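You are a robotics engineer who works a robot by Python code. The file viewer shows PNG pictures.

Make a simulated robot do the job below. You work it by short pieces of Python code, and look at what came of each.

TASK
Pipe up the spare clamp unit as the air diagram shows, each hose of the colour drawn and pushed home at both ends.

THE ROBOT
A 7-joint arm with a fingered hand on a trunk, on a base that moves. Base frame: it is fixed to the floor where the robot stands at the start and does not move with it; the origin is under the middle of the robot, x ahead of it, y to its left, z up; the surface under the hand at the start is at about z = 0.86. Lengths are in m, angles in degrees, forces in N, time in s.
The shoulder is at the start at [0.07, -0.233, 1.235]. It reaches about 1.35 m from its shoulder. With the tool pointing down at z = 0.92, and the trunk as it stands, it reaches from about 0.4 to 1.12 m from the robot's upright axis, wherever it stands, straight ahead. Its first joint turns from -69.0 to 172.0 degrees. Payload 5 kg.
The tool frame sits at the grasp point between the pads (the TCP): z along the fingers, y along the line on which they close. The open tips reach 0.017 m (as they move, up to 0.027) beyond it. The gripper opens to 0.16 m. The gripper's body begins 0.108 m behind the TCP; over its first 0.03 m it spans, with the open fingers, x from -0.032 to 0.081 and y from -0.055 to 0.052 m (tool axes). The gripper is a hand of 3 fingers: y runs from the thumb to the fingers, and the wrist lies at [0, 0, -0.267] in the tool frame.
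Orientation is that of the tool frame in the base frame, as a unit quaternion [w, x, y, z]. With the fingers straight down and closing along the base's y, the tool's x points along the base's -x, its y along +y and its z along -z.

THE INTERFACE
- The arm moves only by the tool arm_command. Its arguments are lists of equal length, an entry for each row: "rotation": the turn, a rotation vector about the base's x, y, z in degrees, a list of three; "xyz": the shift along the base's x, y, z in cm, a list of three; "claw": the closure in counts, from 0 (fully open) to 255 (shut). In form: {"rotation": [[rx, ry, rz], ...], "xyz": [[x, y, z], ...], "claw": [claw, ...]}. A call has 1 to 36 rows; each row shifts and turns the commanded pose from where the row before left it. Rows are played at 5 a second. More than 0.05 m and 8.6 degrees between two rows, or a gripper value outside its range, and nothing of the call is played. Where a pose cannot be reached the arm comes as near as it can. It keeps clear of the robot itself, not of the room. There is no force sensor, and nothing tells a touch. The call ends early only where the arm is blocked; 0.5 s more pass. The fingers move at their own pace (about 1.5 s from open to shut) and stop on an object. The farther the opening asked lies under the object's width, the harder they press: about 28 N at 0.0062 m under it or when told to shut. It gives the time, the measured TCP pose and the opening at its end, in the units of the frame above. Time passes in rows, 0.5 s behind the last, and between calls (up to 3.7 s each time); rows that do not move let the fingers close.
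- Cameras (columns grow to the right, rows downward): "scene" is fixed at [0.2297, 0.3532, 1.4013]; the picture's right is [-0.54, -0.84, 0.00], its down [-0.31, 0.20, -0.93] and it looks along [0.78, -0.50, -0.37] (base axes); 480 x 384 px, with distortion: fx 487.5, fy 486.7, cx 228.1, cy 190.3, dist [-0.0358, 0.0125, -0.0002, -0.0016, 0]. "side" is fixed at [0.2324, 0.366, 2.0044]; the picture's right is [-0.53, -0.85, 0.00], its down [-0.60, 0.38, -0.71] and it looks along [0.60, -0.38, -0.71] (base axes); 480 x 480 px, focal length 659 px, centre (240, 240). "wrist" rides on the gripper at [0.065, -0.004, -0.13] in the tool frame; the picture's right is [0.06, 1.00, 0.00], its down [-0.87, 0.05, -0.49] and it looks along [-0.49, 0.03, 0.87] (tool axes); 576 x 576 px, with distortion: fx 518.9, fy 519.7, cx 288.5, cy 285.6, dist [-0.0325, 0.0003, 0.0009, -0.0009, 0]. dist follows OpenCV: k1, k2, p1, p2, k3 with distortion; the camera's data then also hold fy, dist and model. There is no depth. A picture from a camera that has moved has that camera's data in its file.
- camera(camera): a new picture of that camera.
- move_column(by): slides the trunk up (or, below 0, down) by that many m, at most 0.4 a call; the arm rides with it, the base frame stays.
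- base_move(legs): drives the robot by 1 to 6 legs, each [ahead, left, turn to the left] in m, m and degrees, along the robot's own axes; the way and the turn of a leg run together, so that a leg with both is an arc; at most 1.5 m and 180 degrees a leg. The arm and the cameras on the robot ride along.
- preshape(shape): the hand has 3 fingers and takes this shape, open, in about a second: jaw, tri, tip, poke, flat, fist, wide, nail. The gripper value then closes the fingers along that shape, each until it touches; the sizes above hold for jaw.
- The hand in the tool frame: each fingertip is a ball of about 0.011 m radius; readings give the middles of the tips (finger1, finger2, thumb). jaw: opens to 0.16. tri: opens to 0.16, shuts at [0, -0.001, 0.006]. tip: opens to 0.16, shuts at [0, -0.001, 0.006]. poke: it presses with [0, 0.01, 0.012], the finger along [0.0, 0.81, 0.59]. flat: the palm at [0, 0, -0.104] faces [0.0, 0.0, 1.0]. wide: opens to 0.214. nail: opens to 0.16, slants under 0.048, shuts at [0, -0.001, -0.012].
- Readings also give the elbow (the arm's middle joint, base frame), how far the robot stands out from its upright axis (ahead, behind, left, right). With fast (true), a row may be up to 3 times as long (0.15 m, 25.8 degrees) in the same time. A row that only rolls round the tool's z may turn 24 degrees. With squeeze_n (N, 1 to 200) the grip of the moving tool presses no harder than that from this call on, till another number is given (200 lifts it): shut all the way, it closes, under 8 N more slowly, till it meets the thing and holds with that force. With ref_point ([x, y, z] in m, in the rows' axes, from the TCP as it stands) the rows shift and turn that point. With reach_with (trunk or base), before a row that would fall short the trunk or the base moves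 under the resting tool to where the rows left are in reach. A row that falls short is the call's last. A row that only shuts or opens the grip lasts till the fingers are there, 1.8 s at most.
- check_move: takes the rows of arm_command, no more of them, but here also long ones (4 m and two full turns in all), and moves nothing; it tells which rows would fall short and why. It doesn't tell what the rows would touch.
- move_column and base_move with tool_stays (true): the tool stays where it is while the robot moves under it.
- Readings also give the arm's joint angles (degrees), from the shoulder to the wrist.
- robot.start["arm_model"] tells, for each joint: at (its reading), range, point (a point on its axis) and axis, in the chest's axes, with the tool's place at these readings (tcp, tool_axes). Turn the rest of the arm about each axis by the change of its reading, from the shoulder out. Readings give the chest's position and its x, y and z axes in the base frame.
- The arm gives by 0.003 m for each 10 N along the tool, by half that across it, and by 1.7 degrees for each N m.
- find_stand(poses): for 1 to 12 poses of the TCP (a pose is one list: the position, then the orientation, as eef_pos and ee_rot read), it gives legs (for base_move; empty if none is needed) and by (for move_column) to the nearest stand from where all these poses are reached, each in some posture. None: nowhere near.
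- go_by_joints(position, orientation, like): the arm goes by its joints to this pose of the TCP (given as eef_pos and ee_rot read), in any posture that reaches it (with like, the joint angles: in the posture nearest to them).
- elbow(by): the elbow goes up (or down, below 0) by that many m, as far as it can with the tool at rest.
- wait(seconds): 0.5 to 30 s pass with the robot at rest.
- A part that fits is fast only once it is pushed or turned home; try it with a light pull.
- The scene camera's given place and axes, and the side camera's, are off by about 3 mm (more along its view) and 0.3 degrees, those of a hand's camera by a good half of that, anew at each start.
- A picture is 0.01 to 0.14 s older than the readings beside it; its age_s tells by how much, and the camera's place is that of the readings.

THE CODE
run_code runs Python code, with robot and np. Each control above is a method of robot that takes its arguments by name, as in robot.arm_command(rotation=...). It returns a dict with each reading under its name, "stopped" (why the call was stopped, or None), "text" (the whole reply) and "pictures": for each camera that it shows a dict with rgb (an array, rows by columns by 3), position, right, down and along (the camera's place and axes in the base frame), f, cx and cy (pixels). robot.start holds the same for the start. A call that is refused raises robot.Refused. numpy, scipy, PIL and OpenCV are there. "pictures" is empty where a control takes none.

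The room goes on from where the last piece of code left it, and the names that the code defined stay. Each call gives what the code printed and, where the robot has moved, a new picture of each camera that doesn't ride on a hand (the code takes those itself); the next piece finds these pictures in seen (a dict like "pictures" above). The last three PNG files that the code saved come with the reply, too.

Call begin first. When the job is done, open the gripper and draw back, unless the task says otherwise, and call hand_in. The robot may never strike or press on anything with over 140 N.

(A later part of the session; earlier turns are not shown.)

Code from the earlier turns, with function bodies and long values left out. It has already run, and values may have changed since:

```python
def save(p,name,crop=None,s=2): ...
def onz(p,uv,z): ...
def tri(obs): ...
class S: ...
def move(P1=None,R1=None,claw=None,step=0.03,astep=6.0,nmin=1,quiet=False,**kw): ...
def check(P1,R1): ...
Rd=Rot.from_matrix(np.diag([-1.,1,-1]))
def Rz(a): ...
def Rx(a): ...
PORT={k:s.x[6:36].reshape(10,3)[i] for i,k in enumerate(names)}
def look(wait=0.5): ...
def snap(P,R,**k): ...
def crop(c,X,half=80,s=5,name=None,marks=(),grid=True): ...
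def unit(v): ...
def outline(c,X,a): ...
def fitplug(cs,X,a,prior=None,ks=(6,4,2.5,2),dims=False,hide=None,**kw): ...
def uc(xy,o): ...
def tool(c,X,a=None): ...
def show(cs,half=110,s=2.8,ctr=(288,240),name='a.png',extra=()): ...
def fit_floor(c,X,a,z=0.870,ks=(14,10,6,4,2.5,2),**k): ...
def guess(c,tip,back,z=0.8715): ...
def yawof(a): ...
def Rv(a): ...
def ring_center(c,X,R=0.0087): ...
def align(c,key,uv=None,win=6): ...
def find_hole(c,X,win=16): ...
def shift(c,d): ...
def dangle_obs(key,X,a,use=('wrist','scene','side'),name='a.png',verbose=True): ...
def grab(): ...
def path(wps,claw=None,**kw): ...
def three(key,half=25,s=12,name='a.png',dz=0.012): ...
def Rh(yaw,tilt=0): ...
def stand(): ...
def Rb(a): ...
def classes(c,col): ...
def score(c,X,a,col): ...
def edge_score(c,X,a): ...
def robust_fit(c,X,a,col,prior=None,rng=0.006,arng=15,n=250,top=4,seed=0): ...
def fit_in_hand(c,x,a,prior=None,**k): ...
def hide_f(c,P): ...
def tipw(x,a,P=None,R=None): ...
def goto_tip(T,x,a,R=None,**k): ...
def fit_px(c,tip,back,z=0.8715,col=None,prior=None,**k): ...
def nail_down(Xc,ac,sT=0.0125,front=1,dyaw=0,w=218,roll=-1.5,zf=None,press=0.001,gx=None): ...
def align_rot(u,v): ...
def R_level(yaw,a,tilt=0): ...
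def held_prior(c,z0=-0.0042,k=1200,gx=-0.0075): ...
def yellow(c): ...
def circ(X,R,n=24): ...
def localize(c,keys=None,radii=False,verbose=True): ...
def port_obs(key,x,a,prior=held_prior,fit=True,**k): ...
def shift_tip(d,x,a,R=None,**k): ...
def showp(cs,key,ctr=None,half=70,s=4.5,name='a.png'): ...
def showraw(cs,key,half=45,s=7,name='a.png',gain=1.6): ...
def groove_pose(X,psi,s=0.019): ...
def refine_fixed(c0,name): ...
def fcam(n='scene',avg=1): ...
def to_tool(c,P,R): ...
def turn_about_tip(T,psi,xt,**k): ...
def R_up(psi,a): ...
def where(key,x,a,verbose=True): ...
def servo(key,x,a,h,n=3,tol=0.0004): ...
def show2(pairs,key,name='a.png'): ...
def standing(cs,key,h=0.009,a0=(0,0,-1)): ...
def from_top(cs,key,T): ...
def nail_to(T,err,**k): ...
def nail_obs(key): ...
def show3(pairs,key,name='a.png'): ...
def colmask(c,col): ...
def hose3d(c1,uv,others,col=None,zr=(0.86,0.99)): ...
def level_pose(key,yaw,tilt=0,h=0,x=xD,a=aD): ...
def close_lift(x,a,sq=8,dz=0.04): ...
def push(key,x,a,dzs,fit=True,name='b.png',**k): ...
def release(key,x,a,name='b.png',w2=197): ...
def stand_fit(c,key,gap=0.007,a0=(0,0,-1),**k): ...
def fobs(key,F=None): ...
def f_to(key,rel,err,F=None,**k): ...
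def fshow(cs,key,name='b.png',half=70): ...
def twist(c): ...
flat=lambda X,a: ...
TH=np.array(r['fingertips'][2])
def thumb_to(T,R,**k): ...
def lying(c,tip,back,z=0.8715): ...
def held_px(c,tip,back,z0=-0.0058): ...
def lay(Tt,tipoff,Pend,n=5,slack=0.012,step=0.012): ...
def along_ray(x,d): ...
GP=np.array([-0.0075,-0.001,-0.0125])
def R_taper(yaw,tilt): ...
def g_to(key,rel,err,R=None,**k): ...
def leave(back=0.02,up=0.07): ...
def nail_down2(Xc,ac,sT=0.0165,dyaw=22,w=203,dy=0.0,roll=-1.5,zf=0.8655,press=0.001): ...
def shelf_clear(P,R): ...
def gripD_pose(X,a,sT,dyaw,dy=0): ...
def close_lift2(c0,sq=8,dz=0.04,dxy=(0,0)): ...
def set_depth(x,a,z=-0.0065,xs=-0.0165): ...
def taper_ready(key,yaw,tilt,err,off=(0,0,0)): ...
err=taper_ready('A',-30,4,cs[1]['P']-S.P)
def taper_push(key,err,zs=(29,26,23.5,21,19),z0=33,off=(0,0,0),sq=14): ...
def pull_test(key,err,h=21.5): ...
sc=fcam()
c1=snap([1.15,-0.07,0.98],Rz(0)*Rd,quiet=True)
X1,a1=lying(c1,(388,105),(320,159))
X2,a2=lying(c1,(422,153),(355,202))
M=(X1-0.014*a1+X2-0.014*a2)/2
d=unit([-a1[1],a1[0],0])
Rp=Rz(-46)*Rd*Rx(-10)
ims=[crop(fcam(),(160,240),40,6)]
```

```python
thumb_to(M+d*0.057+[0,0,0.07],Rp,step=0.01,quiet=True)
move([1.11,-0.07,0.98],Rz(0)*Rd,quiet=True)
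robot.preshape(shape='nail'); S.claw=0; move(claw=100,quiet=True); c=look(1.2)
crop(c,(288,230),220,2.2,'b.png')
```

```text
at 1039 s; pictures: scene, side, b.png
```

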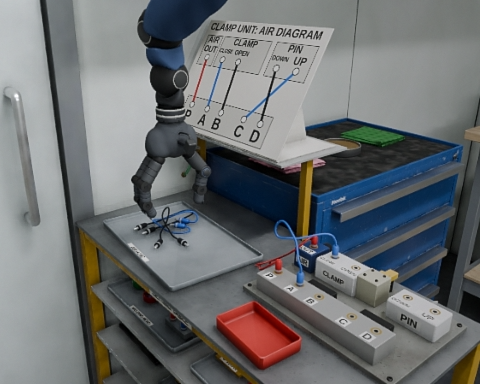

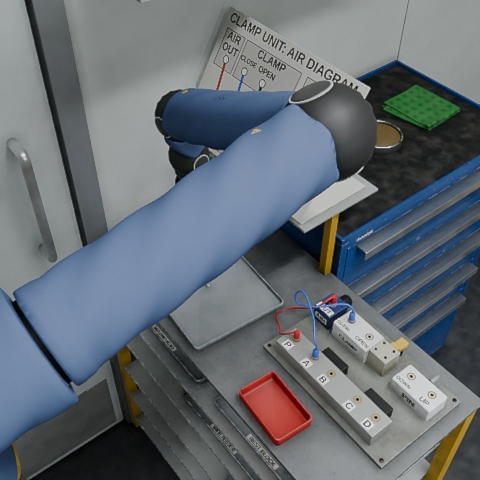

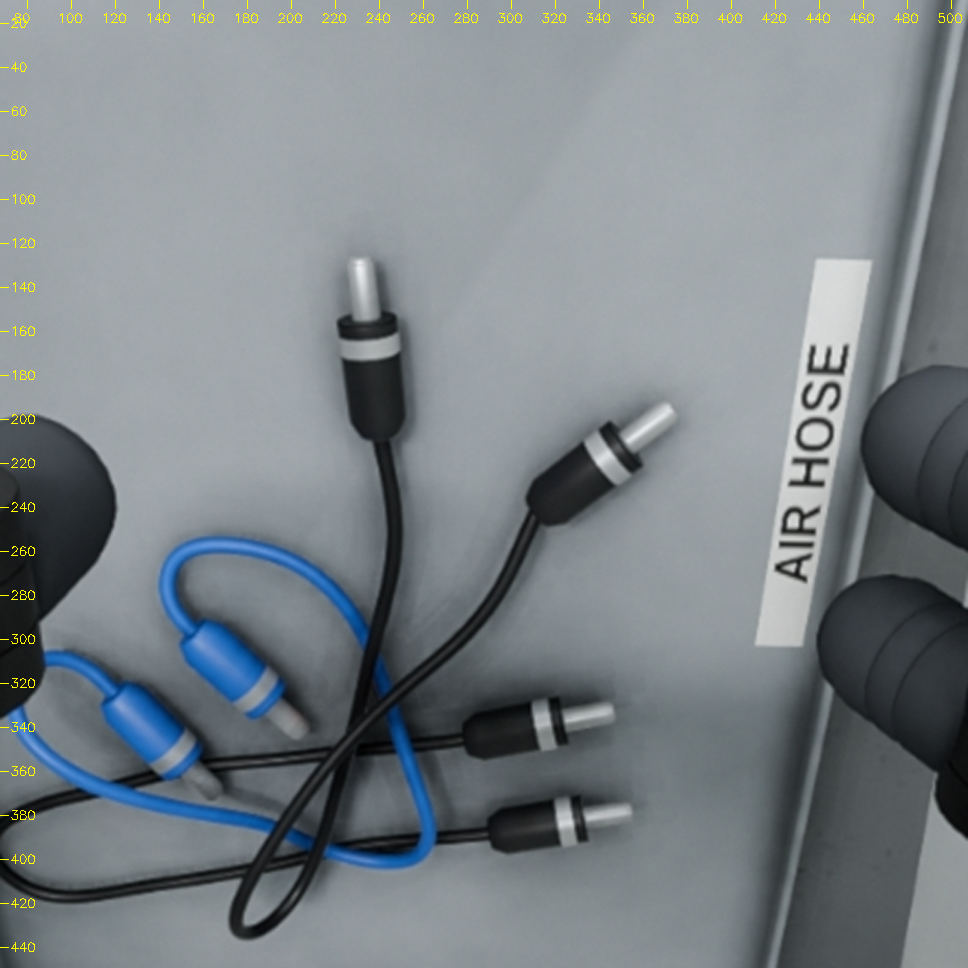

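```python
X,a=lying(c,(232,126),(241,210)); print(X,a, onz(c,(165,254),0.869),onz(c,(141,275),0.869))
P_,R_=gripD_pose(X,a,0.016,13,0.0); psi=(yawof(a)+13+180)%360-180; print(psi,shelf_clear(P_,R_))
move([1.11,-0.08,0.97],Rz(-90)*Rd,quiet=True,claw=205)
print(check([P_[0],P_[1],0.865],R_))
move([P_[0],P_[1],0.95],R_)
```

```text
plug [ 1.1089 -0.095   0.8714] [-0.9926 -0.1198 -0.0183] yaw -173.1 score 5.22
[ 1.109  -0.095   0.8715] [-0.9928 -0.1198  0.    ] [ 1.1631 -0.1305  0.869 ] [ 1.1761 -0.1439  0.869 ]
-160.12045688912627 0.089
every row is in reach
fingertips at the last pose, as now bent (base frame): [[1.153, -0.111, 0.874], [1.125, -0.121, 0.874], [1.121, -0.065, 0.876]]
 t 1045.0 P [ 1.1312 -0.0917  0.948 ] err mm [-1.1 -0.2 -2. ] rot err [ 0.1 -0.3 -0.4] w 0.0301 stop None q [90.5, 2.3, -105.9, 90.3, -73.9, 0.1, 163.8]
at 1045 s; pictures: scene, side
```

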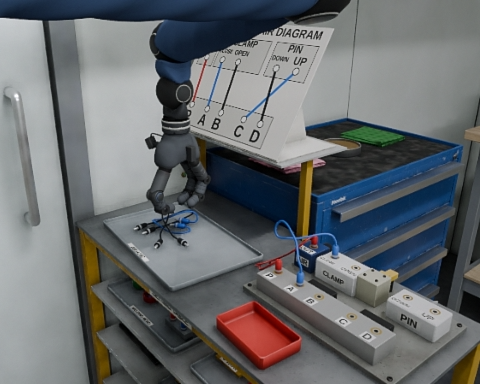

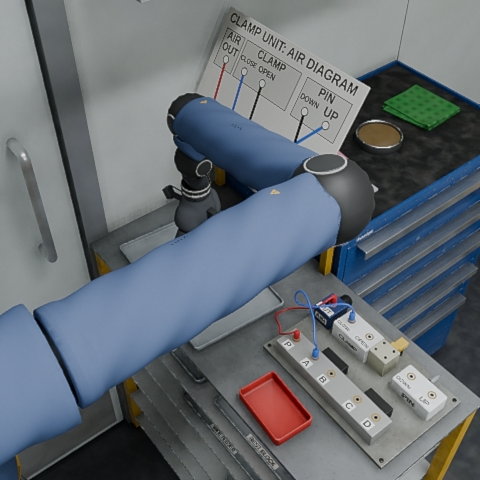

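```python
c0,x,a0=nail_down2(X,a,sT=0.016,dyaw=13,w=205,dy=0.0)
```

```text
plug world [ 1.1109 -0.0931  0.8726] [-0.9885 -0.1387 -0.0595] tool [-0.0199 -0.0064  0.0099] [-0.9776 -0.2038  0.0533] score 4.5
corr [0.0023 0.0031 0.    ]
 t 1049.3 P [ 1.1341 -0.088   0.8637] err mm [-0.5  0.4 -0.8] rot err [-0.   0.  -0.4] w 0.0305 stop None q [85.7, 1.0, -109.9, 87.3, -69.3, -5.0, 162.2]
plug world [ 1.1116 -0.0929  0.8731] [-0.988  -0.1404 -0.0635] tool [-0.023  -0.0032 -0.0093] [-0.9777 -0.2017  0.0579] score 4.45
[ 0.0153  0.026  -0.0117 -0.0149  0.026  -0.0109  0.0008 -0.0285 -0.0142]
at 1050 s; pictures: scene, side, b.png
```

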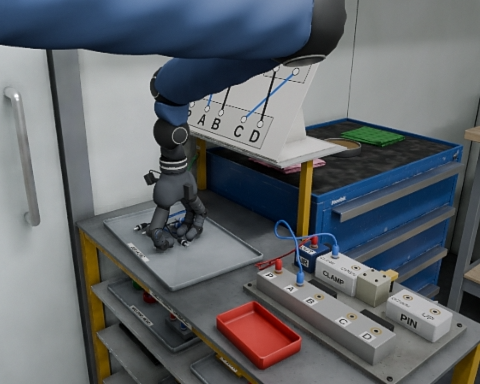

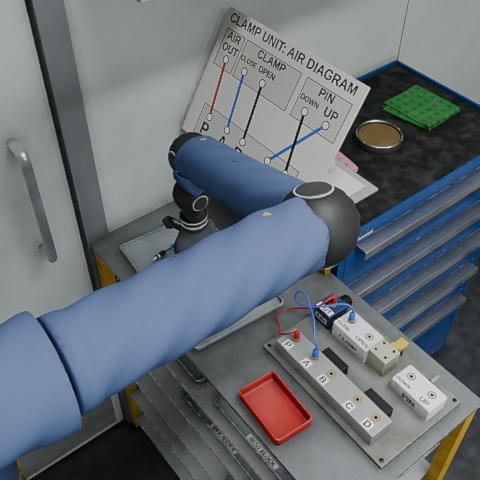

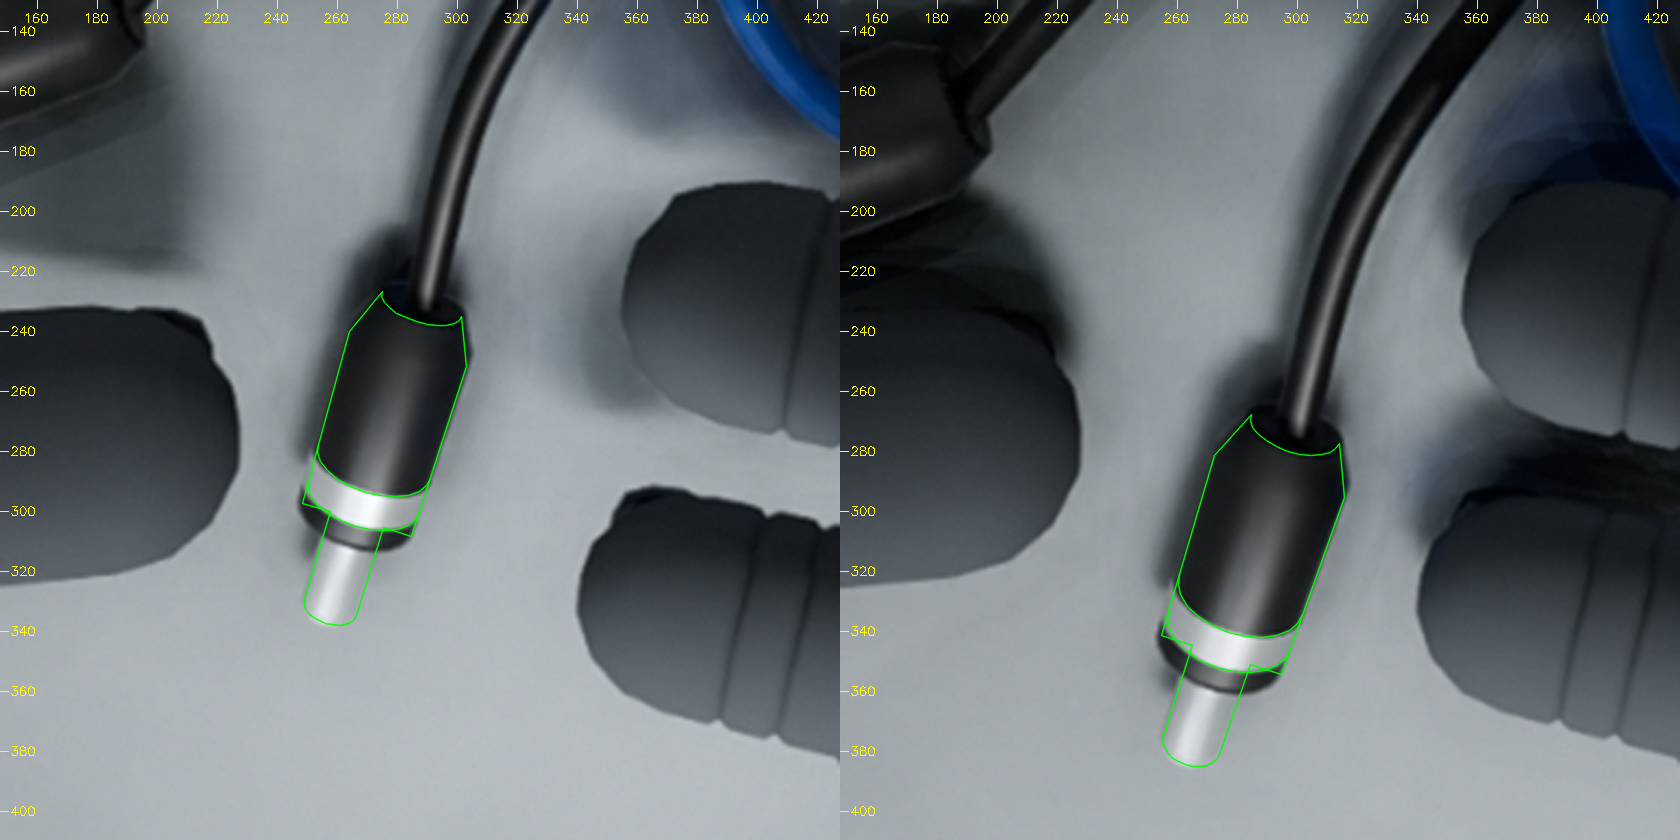

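```python
c0=snap(S.P+S.R.apply([0,0.002,0])+[0,0,-0.0012],S.R,step=0.002)
x,a=close_lift2(c0,dxy=(-0.012,0.0))
```

```text
t 1050.6 P [ 1.1347 -0.0891  0.8638] err mm [-0.6  1.2  0.4] rot err [ 0.2 -0.  -0.3] w 0.0315 stop None q [85.6, 0.9, -109.9, 86.9, -69.4, -4.6, 161.9]
tips [ 0.0154  0.0066 -0.0122 -0.015   0.0093 -0.0113 -0.0001 -0.0176 -0.0135] 0.0014
tips [ 0.0154  0.0066 -0.0122 -0.0145  0.0108 -0.0111  0.0006 -0.0154 -0.0145] 0.0009
plug world [ 1.0959 -0.0915  0.9074] [-0.9897 -0.142  -0.0169] tool [-0.0248 -0.008  -0.0058] [-0.9796 -0.2005  0.0103] score 3.76
plug world [ 1.0961 -0.0904  0.9072] [-0.9966 -0.0551 -0.0606] tool [-0.0243 -0.0089 -0.0055] [-0.9569 -0.2857  0.0518] score 3.81
plug world [ 1.0958 -0.0905  0.9068] [-0.9966 -0.0535 -0.0626] tool [-0.0246 -0.009  -0.0051] [-0.9563 -0.2873  0.0538] score 3.82
plug world [ 1.0958 -0.0905  0.9068] [-0.9969 -0.0524 -0.0595] tool [-0.0246 -0.009  -0.0052] [-0.9562 -0.2884  0.0507] score 3.81
at 1057 s; pictures: scene, side, b.png
```

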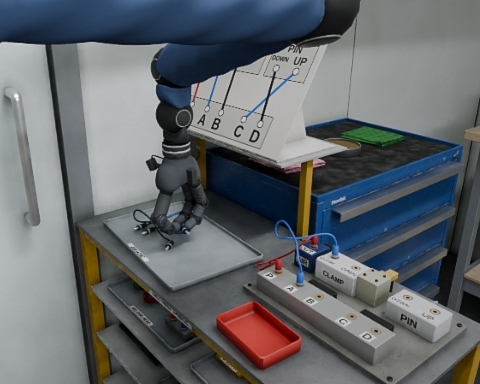

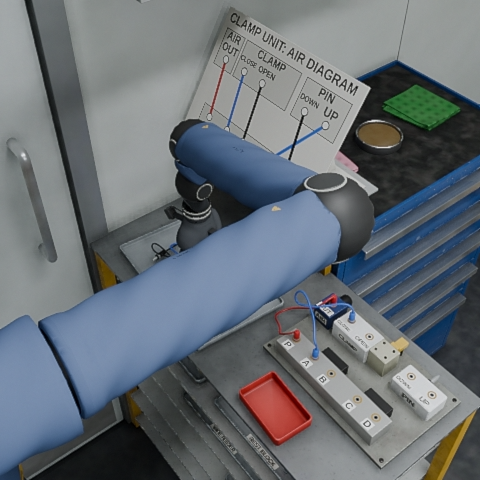

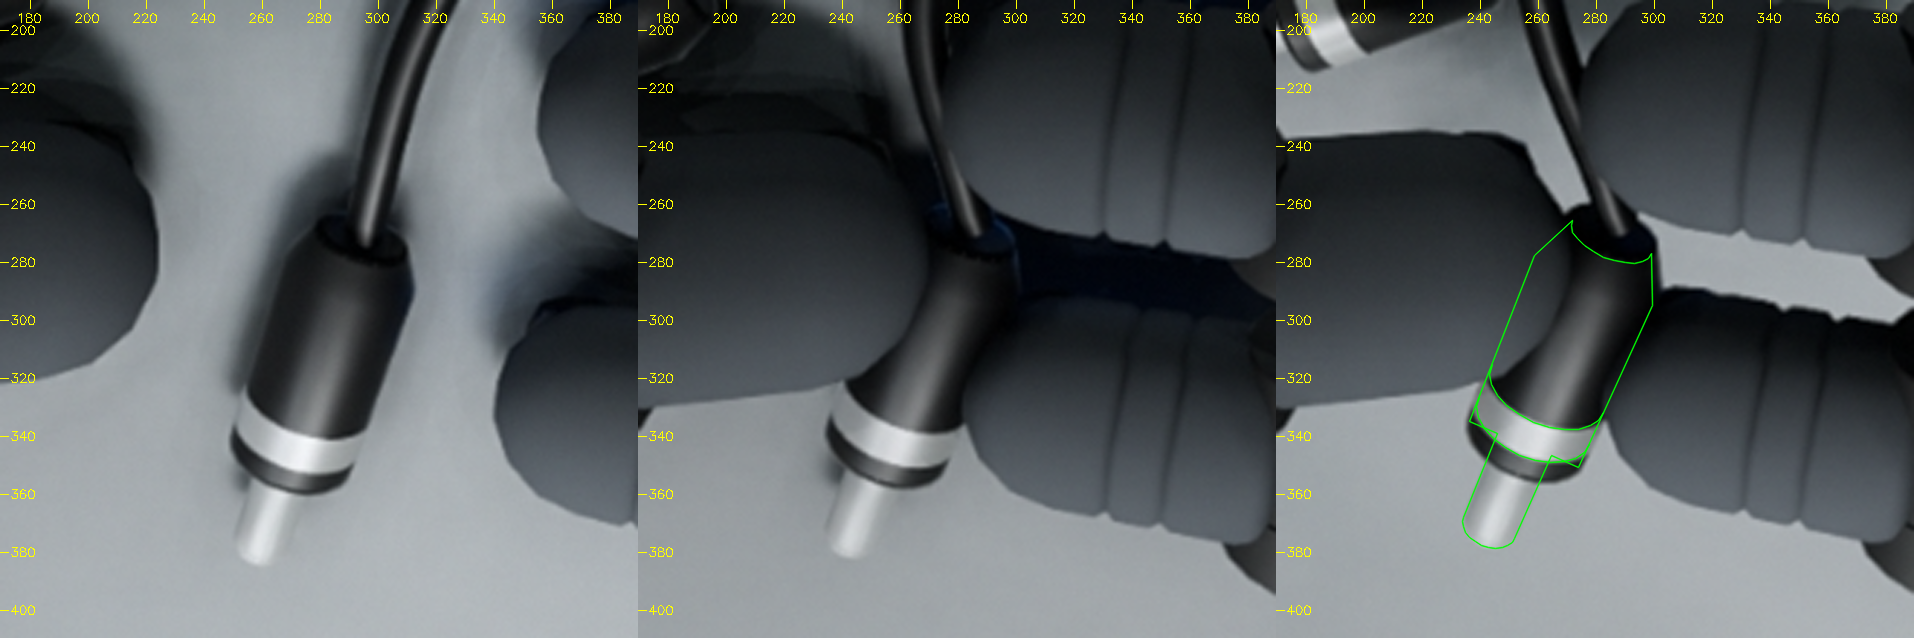

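```python
print(tri([(fcam('scene'),(281,219.5)),(fcam('side'),(299,291))]))
move([1.10,-0.07,1.02],Rz(-150)*Rd,step=0.012,quiet=True); s1=fcam()
move([1.06,-0.08,1.13],step=0.012,quiet=True); s2=fcam()
move([1.03,-0.11,1.21],step=0.01,quiet=True); c=look(2.0); sc=fcam()
x,a=fit_in_hand(c,x,a,prior=held_prior(c,-0.0062),rng=0.002,arng=6)
save(np.hstack([crop(s1,(180,200),80,3),crop(s2,(180,200),80,3),crop(sc,(190,200),60,4),crop(c,(288,200),200,1.2)]),'b.png',s=1)
```

```text
(array([ 0.8962, -0.196 ,  0.9901]), [[-1.1, -0.1], [1.0, 0.1]])
plug world [ 1.0043 -0.1149  1.2137] [-0.978  -0.2016 -0.0537] tool [-0.024  -0.0093 -0.0056] [-0.95   -0.3079  0.0518] score 3.8
at 1067 s; pictures: scene, side, b.png
```

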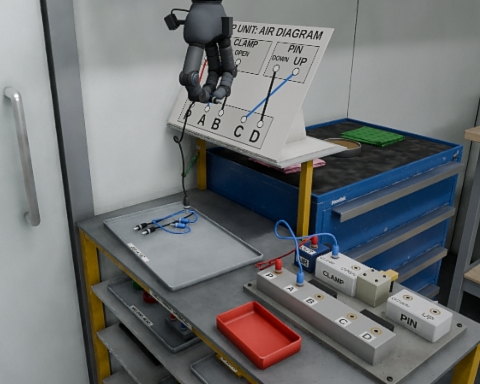

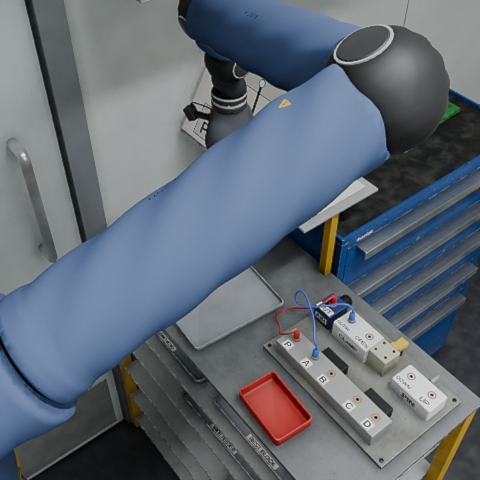

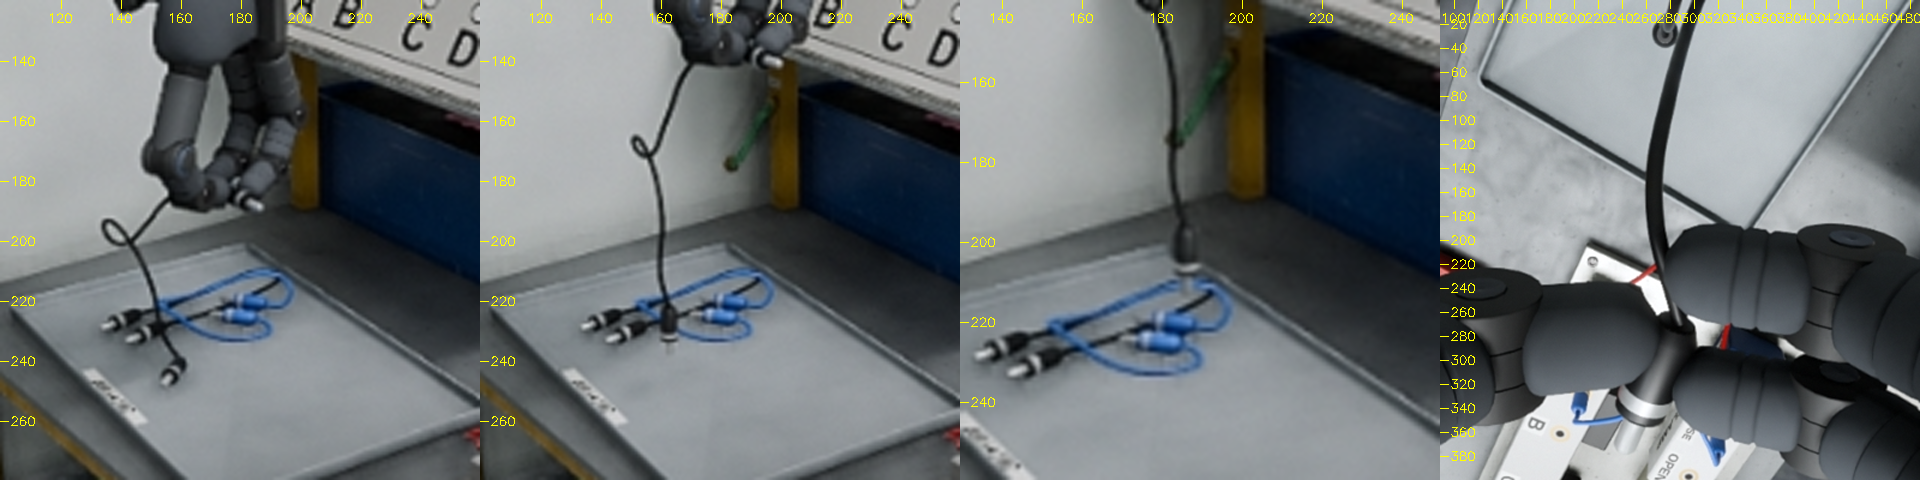

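```python
sc=fcam(avg=3); B,res=tri([(c,(276,29)),(sc,(186,196))]); print(B,res,B-S.P)
i1=crop(sc,(182,150),65,6); 
c2=snap([1.0,0.0,1.21],S.R,step=0.012,quiet=True); robot.wait(seconds=2); sc2=fcam(avg=3)
save(np.hstack([i1,crop(sc2,(150,160),65,6)]),'b.png',s=1)
```

```text
[ 1.066  -0.0797  1.0047] [[1.0, 1.9], [-0.6, 0.0]] [ 0.036   0.0303 -0.2053]
at 1073 s; pictures: scene, side, b.png
```

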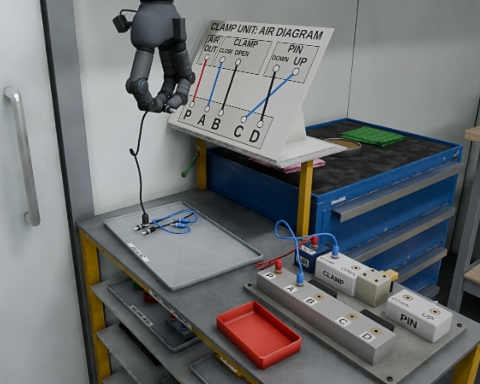

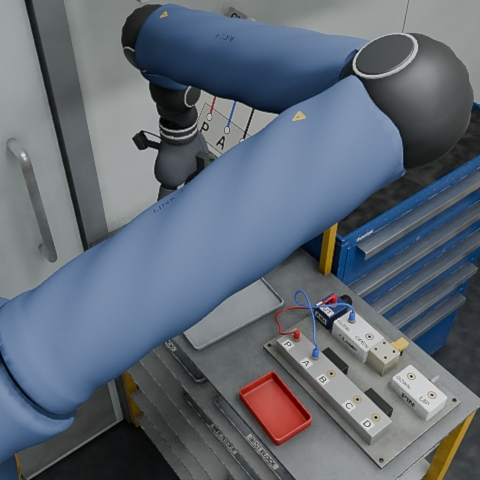

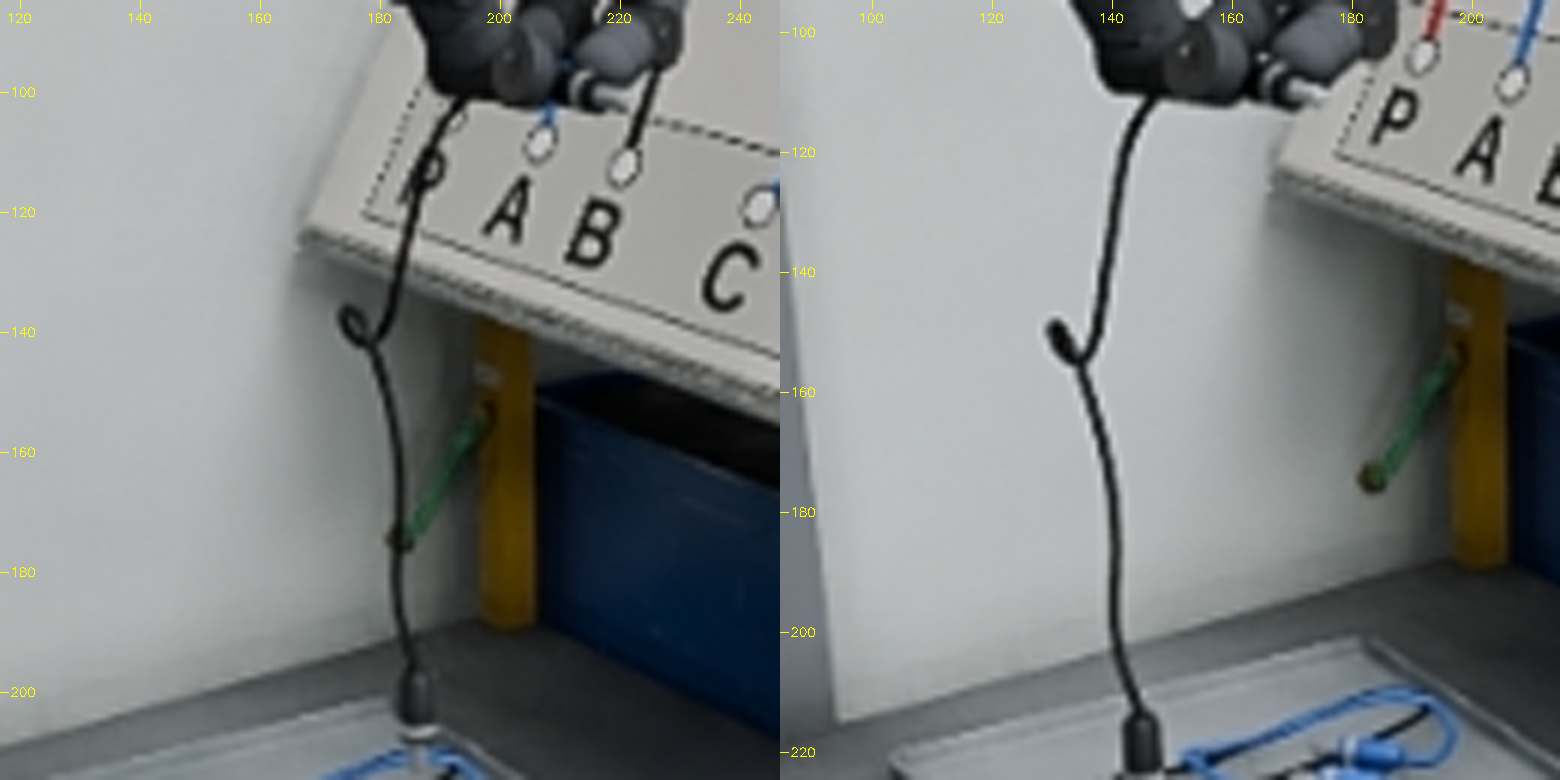

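```python
ims=[]
path([([1.02,-0.12,1.16],None,0.015),([1.02,-0.12,1.11],None,0.01),([1.0,-0.12,1.05],None,0.01)]); ims.append(crop(fcam(),(190,210),70,3.4))
ctr=np.array([1.035,-0.10,1.05])
for psi in (-90,-30,30,90,140):
    R=Rz(psi)*Rd; P=ctr-R.apply([0.035,-0.01,0])
    print(psi,shelf_clear(P,R)); assert shelf_clear(P,R)>0.02
    move(P,R,step=0.015,astep=8,quiet=True)
    if psi in(-30,90,140): ims.append(crop(fcam(),(190,210),70,3.4))
print(S.last['joint angles'])
save(np.hstack(ims),'b.png',s=1)
```

```text
t 1077.3 P [ 0.9973 -0.1209  1.0469] err mm [-2.7 -0.9 -3.1] rot err [-0.1 -0.  -0.6] w 0.0 stop None q [105.8, 13.7, -114.6, 103.3, -66.4, 9.8, 154.3]
-90 0.063
-30 0.08
30 0.108
90 0.083
140 0.078
[116.7, 7.7, -128.7, 109.2, -49.3, 14.3, -126.7]
at 1088 s; pictures: scene, side, b.png
```

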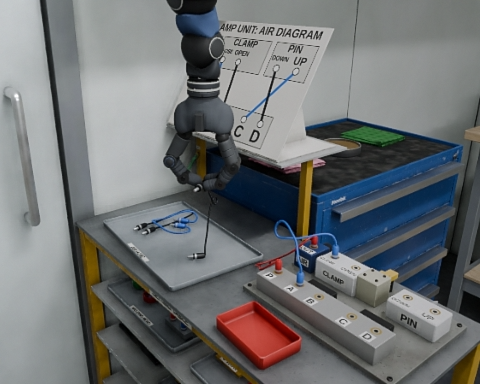

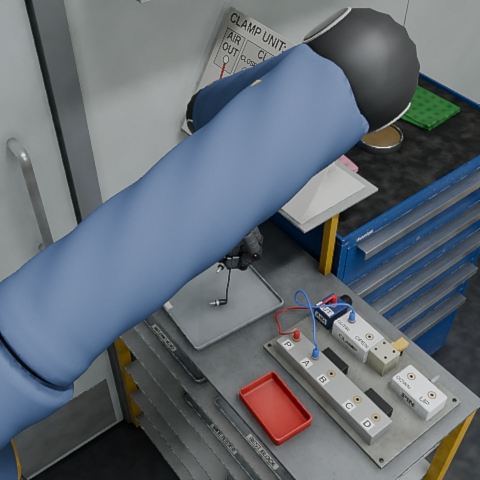

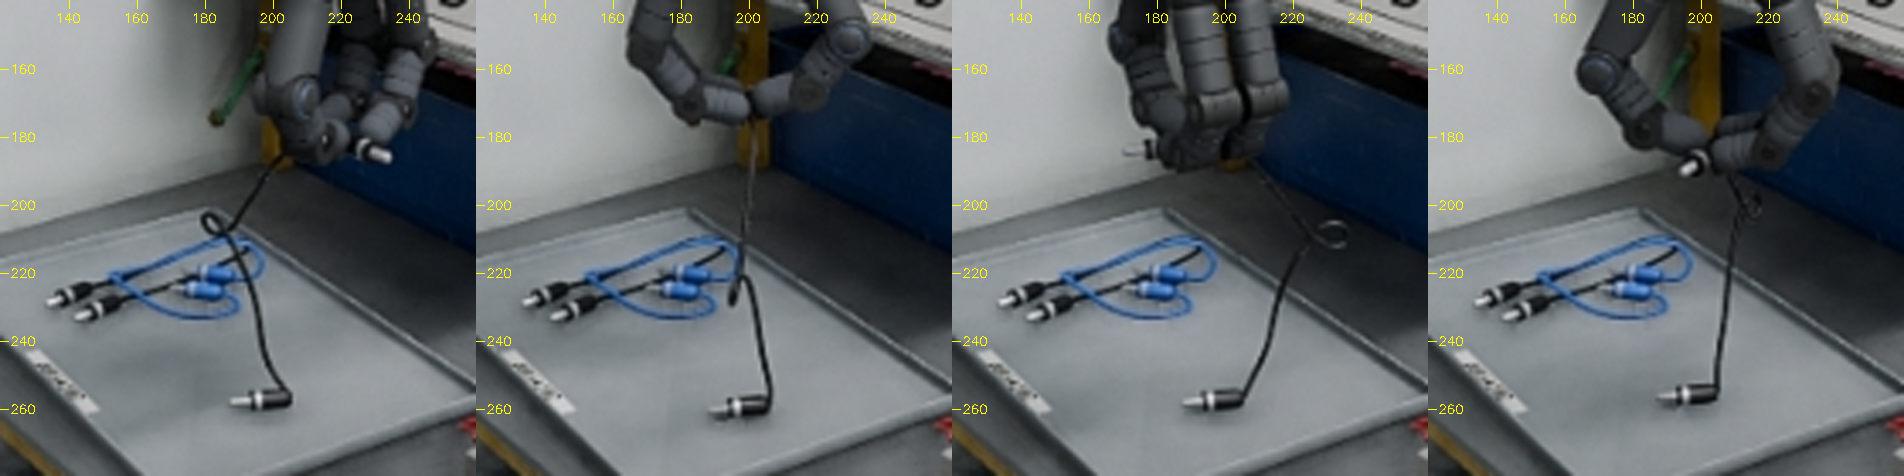

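```python
move([1.03,-0.08,1.19],step=0.015,quiet=True)
move([0.98,-0.05,1.19],Rz(0)*Rd,step=0.015,astep=8,quiet=True)
move([0.91,-0.06,1.19],Rz(-140)*Rd,step=0.015,astep=8,quiet=True)
c=look(3.0); sc=fcam(); x,a=fit_in_hand(c,x,a,prior=held_prior(c,-0.0062),rng=0.002,arng=6)
save(np.hstack([crop(c,(288,200),200,2),crop(sc,(200,190),80,5)]),'b.png',s=1)
```

```text
plug world [ 0.8845 -0.0693  1.1944] [-0.9291 -0.3694 -0.0168] tool [-0.0235 -0.0095 -0.0066] [-0.9503 -0.3109  0.0147] score 3.86
at 1103 s; pictures: scene, side, b.png
```

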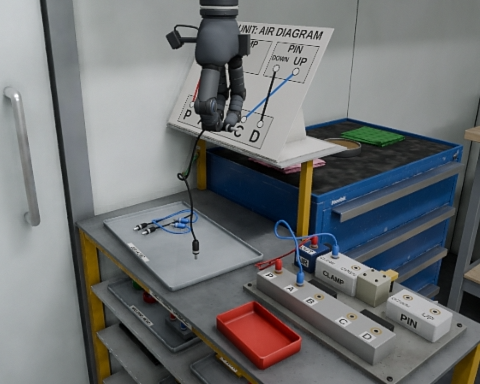

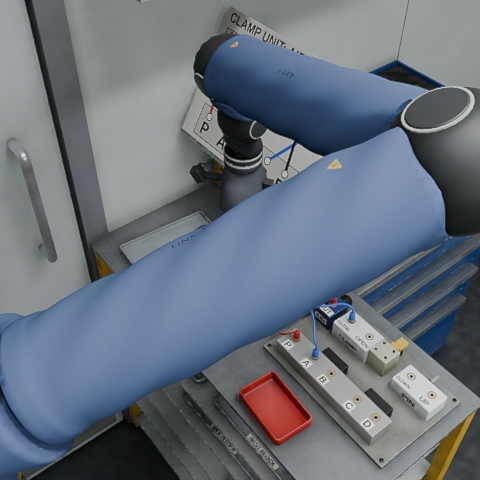

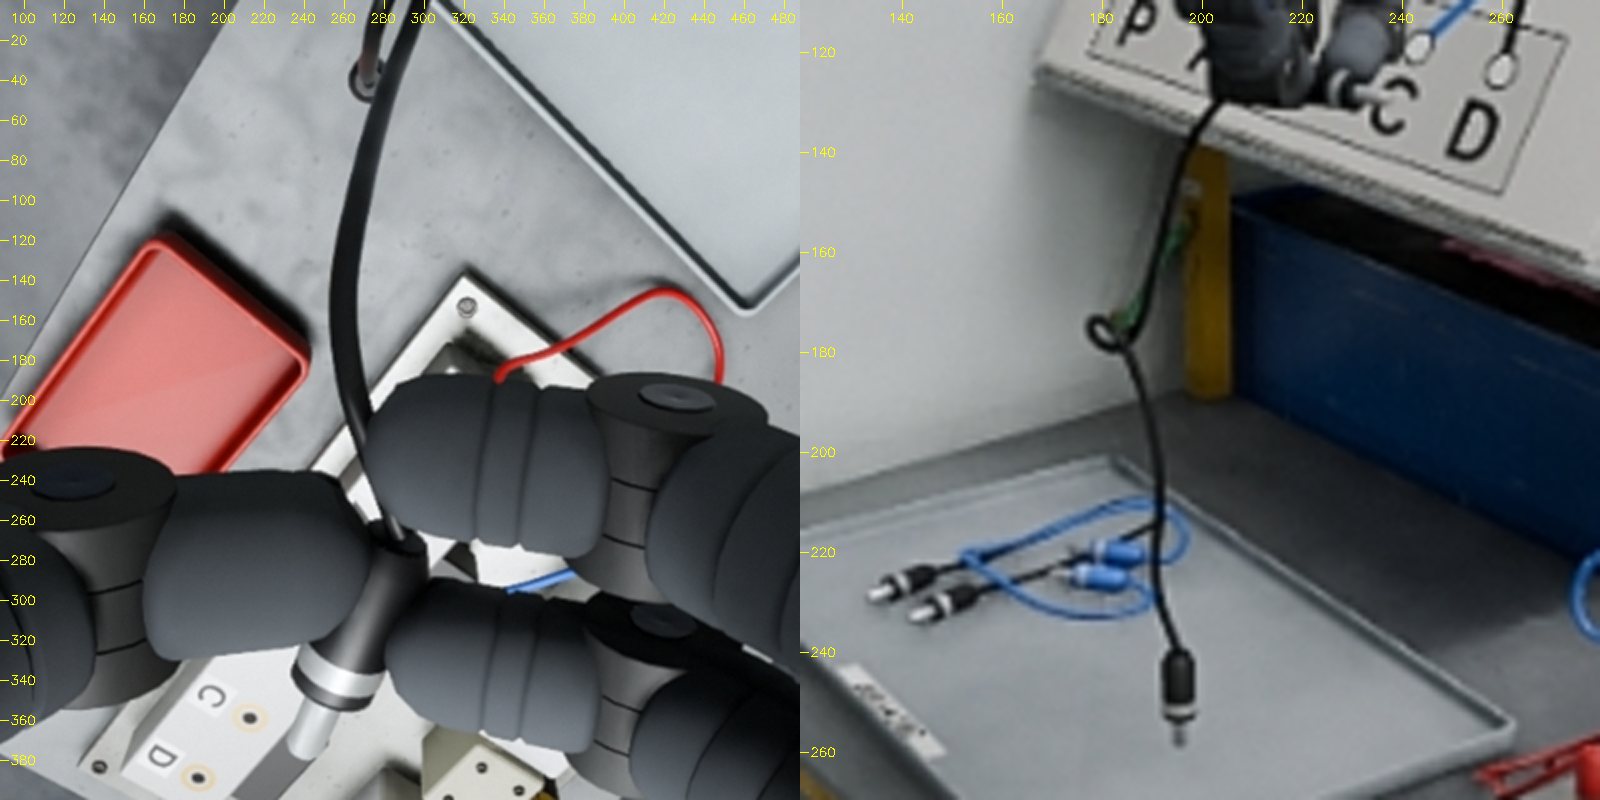

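```python
B,res=tri([(c,(272,40)),(sc,(195,240))]); print(B,res,B-S.P)
tipoff=B-S.P-[0,0,0.039]
lay(np.array([0.945,-0.03,0.8605]),tipoff,[0.80,-0.085,1.0],slack=0.004)
c=look(); sc=fcam(); save(np.hstack([crop(c,(288,200),200,2),crop(sc,(240,250),80,5)]),'b.png',s=1)
```

```text
[ 0.932  -0.0261  0.9765] [[0.5, 1.6], [-0.5, 0.0]] [ 0.022   0.0339 -0.2135]
arc 0.25569368590213293 0.20859110719299603
 t 1107.9 P [ 0.7963 -0.0882  0.9979] err mm [-3.7 -3.2 -2.1] rot err [ 0.1 -0.2 -0.4] w 0.0 stop None q [106.6, 32.4, -122.9, 117.1, -62.6, 1.8, 136.9]
at 1109 s; pictures: scene, side, b.png
```

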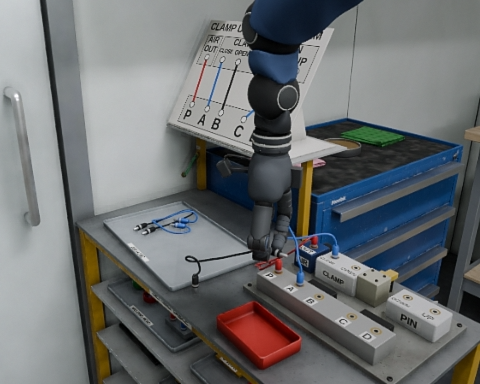

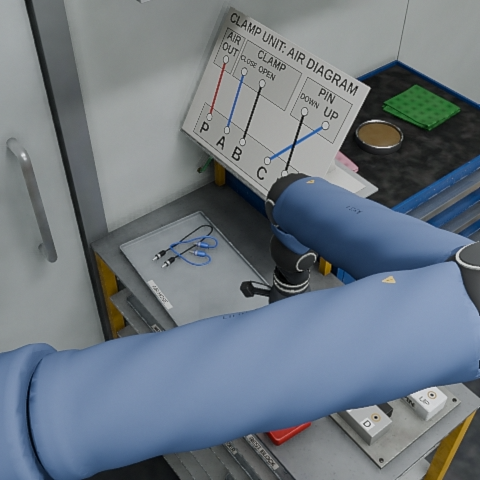

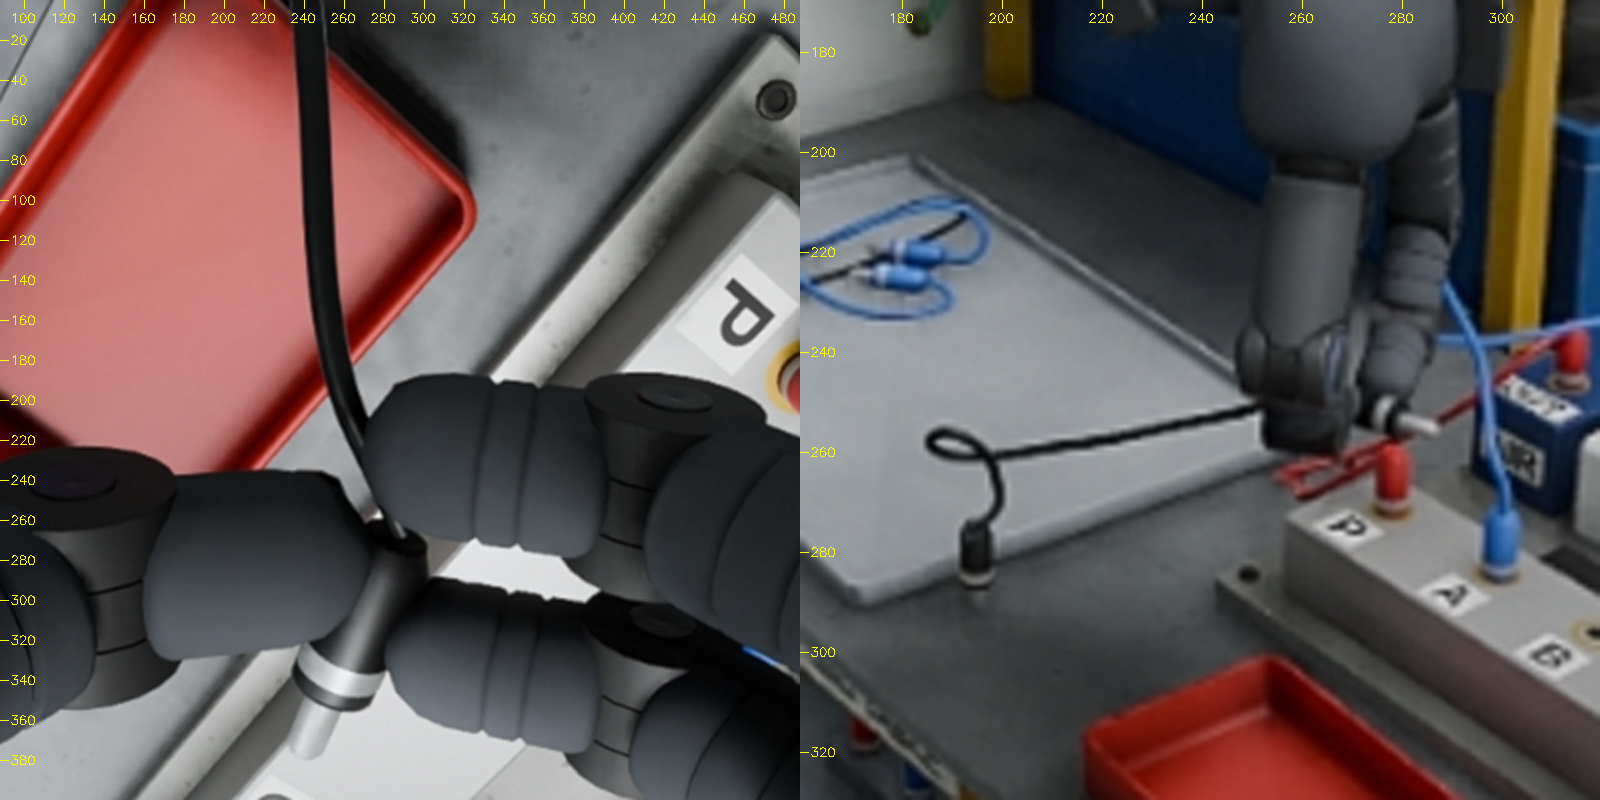

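```python
Pl,Rl=level_pose('B',-30,4,0.05,x,a); Pm=Pl+[0.04,0.065,0]; print(Pm); print(check(Pm,Rl))
move(Pm,Rl,step=0.02,astep=5); sd1=fcam('side')
move(Pl+[0.003,0.001,-0.02],step=0.008)
c,x,a,e=port_obs('B',x,a,prior=lambda c:held_prior(c,-0.0066)); sd=fcam('side')
save(np.hstack([crop(sd1,(280,350),80,4),crop(c,(288,330),200,1.6,marks=outline(c,*c['fit'])+[PORT['B']]),crop(sd,(280,350),80,4)]),'b.png',s=1)
```

```text
[ 0.7956 -0.1113  0.9949]
every row is in reach
fingertips at the last pose, as now bent (base frame): [[0.783, -0.107, 1.009], [0.776, -0.118, 0.982], [0.789, -0.092, 0.988]]
 t 1117.3 P [ 0.7935 -0.1127  0.9908] err mm [-2.1 -1.4 -4.1] rot err [ 0.6 -0.1 -0.1] w 0.0 stop None q [62.3, 64.6, -113.9, 116.0, 32.2, 8.6, 130.5]
 t 1119.7 P [ 0.7577 -0.1739  0.9699] err mm [-0.9  1.4 -5. ] rot err [ 0.4 -0.3 -0.1] w 0.0 stop None q [63.6, 63.0, -113.4, 106.8, 32.3, 14.5, 136.2]
plug world [ 0.7511 -0.1691  0.948 ] [-0.0635  0.0404 -0.9972] tool [-0.0233 -0.0094 -0.0068] [-0.9508 -0.3097 -0.006 ] score 4.02
localize ['A', 'B'] d mm [-2.4 -0.9 -2.1] rot [-0.    0.06 -0.06] res 0.01 
tip-hole mm [-0.9  0.7 25.7] axis [-0.0645  0.0405 -0.9971]
at 1121 s; pictures: scene, side, b.png
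```

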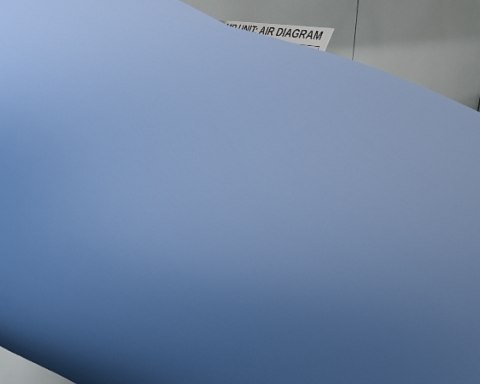

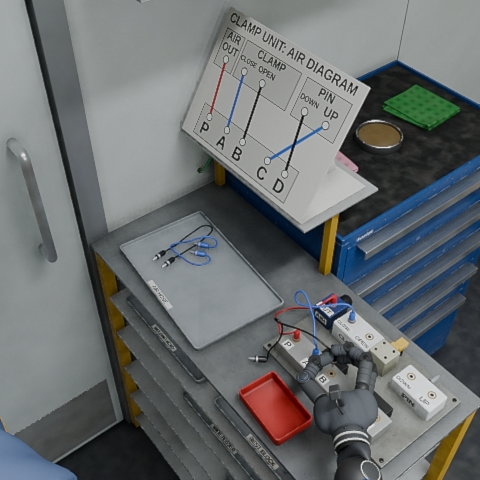

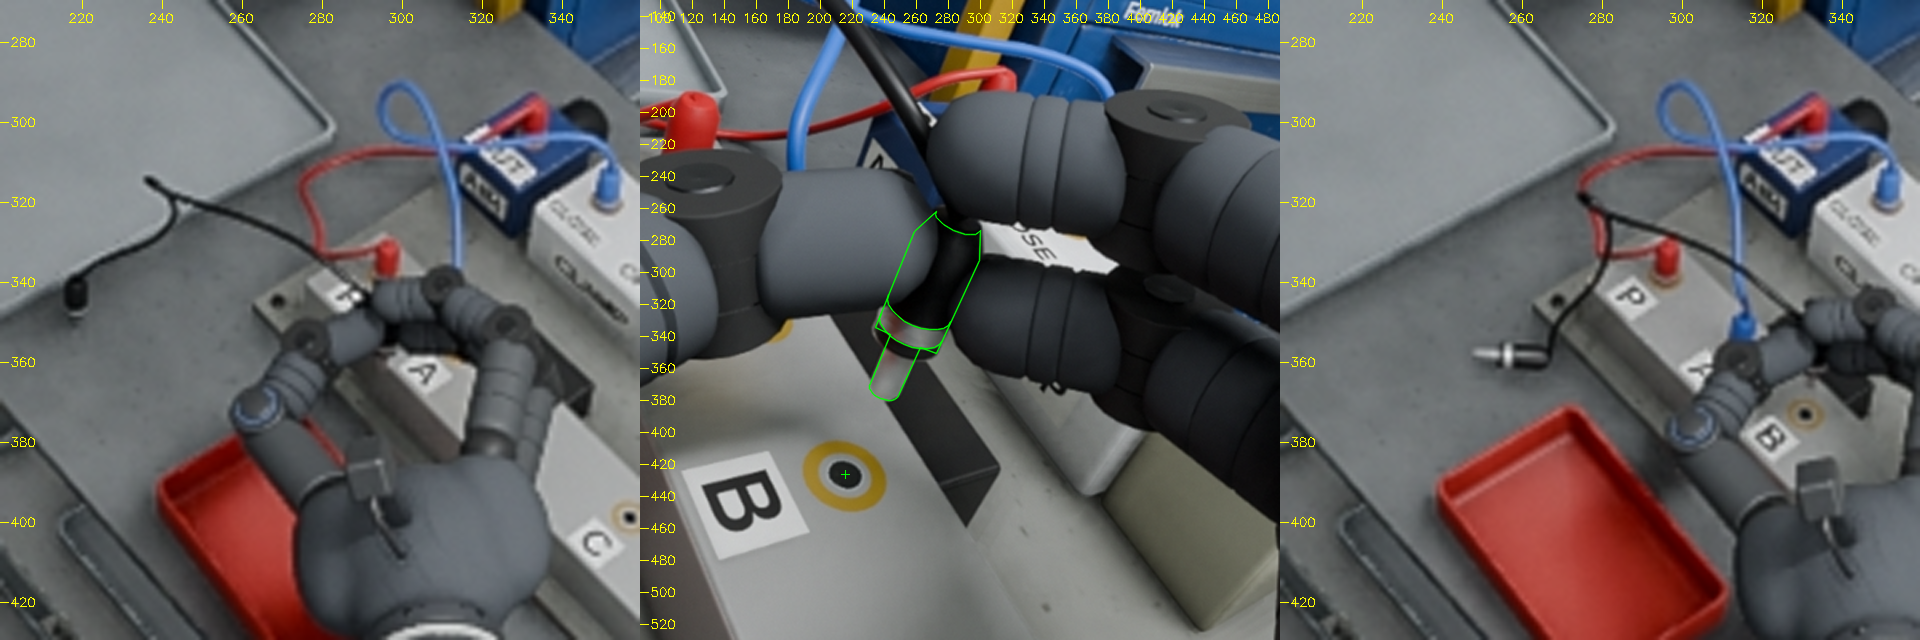

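```python
def camdist():
    r=S.last; st=stand(); sh=np.array([st[0],st[1],st[3]])+Rz(st[2]).apply([0.0653,-0.228,0]); el=np.array(r['elbow']); cp=np.array([0.2297,0.3532,1.4013])
    t=np.clip((cp-sh)@(el-sh)/((el-sh)@(el-sh)),0,1); return round(np.linalg.norm(sh+t*(el-sh)-cp),3),el
print(camdist())
Rl=R_level(-30,a,2); goto_tip(tipw(x,a)+np.array([0,0,0.012])-e,x,a,Rl,step=0.006,quiet=True)
c,x,a,e=port_obs('B',x,a,prior=lambda c:held_prior(c,-0.0066)); x=set_depth(x,a)
c2,e=servo('B',x,a,0.002,n=2)
cs=push('B',x,a,[0.0,0.002,0.002,0.002])
```

```text
(np.float64(0.138), array([0.1969, 0.1967, 1.293 ]))
plug world [ 0.7511 -0.1705  0.9339] [-0.0396  0.0329 -0.9987] tool [-0.0234 -0.0094 -0.0069] [-0.9495 -0.3132 -0.0189] score 3.99
localize ['B'] d mm [-2.1 -0.2 -2.1] rot [ 0.01  0.05 -0.02] res 0.01 
tip-hole mm [-0.2  0.1 11.6] axis [-0.0404  0.0332 -0.9986]
depth shift mm 0.3
localize ['B'] d mm [-2.1 -0.2 -2.1] rot [ 0.01  0.05 -0.02] res 0.0 
  tip-hole mm [-0.  -0.1 11.5] axis [-0.0407  0.0328 -0.9986] tips [ 0.0146  0.0038 -0.0119 -0.0145  0.0089 -0.0114  0.0005 -0.0157 -0.0125]
localize ['P'] d mm [-1.9 -1.4 -2.2] rot [-0.01  0.07 -0.06] res 0.03 
  tip-hole mm [ 0.4 -1.7  1.7] axis [-0.0408  0.0334 -0.9986] tips [ 0.0146  0.0038 -0.0119 -0.0145  0.0089 -0.0114  0.0005 -0.0157 -0.0125]
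localize ['P'] d mm [-1.3 -1.  -2.3] rot [-0.    0.07 -0.05] res 0.01 
  tip-hole mm [0.2 0.3 2.2] axis [-0.0409  0.0331 -0.9986] tips [ 0.0146  0.0038 -0.0119 -0.0145  0.0089 -0.0114  0.0005 -0.0157 -0.0125]
rigid tip-hole [-0.2  0.8  2.3] lag [-3.6 -1.6 -4.9] rot [ 0.2 -0.3 -0.1] tips [ 14.6   3.8 -11.9 -14.5   8.9 -11.4   0.5 -15.7 -12.5] ['B', 'P']
rigid tip-hole [0.5 0.9 0.6] lag [-2.8 -1.4 -4.5] rot [ 0.2 -0.2 -0. ] tips [ 14.6   3.8 -11.9 -14.5   8.9 -11.4   0.5 -15.7 -12.5] ['P']
rigid tip-hole [ 0.1  1.1 -1.2] lag [-3.2 -1.3 -4.4] rot [ 0.2 -0.2 -0. ] tips [ 14.6   3.8 -11.9 -14.5   8.9 -11.4   0.5 -15.7 -12.5] ['P']
rigid tip-hole [-0.9  1.1 -2. ] lag [-4.1 -1.3 -3.2] rot [ 0.2 -0.2 -0.1] tips [ 14.6   3.8 -11.9 -14.5   8.9 -11.4   0.5 -15.7 -12.5] ['OUT', 'P']
at 1132 s; pictures: scene, side, b.png
```

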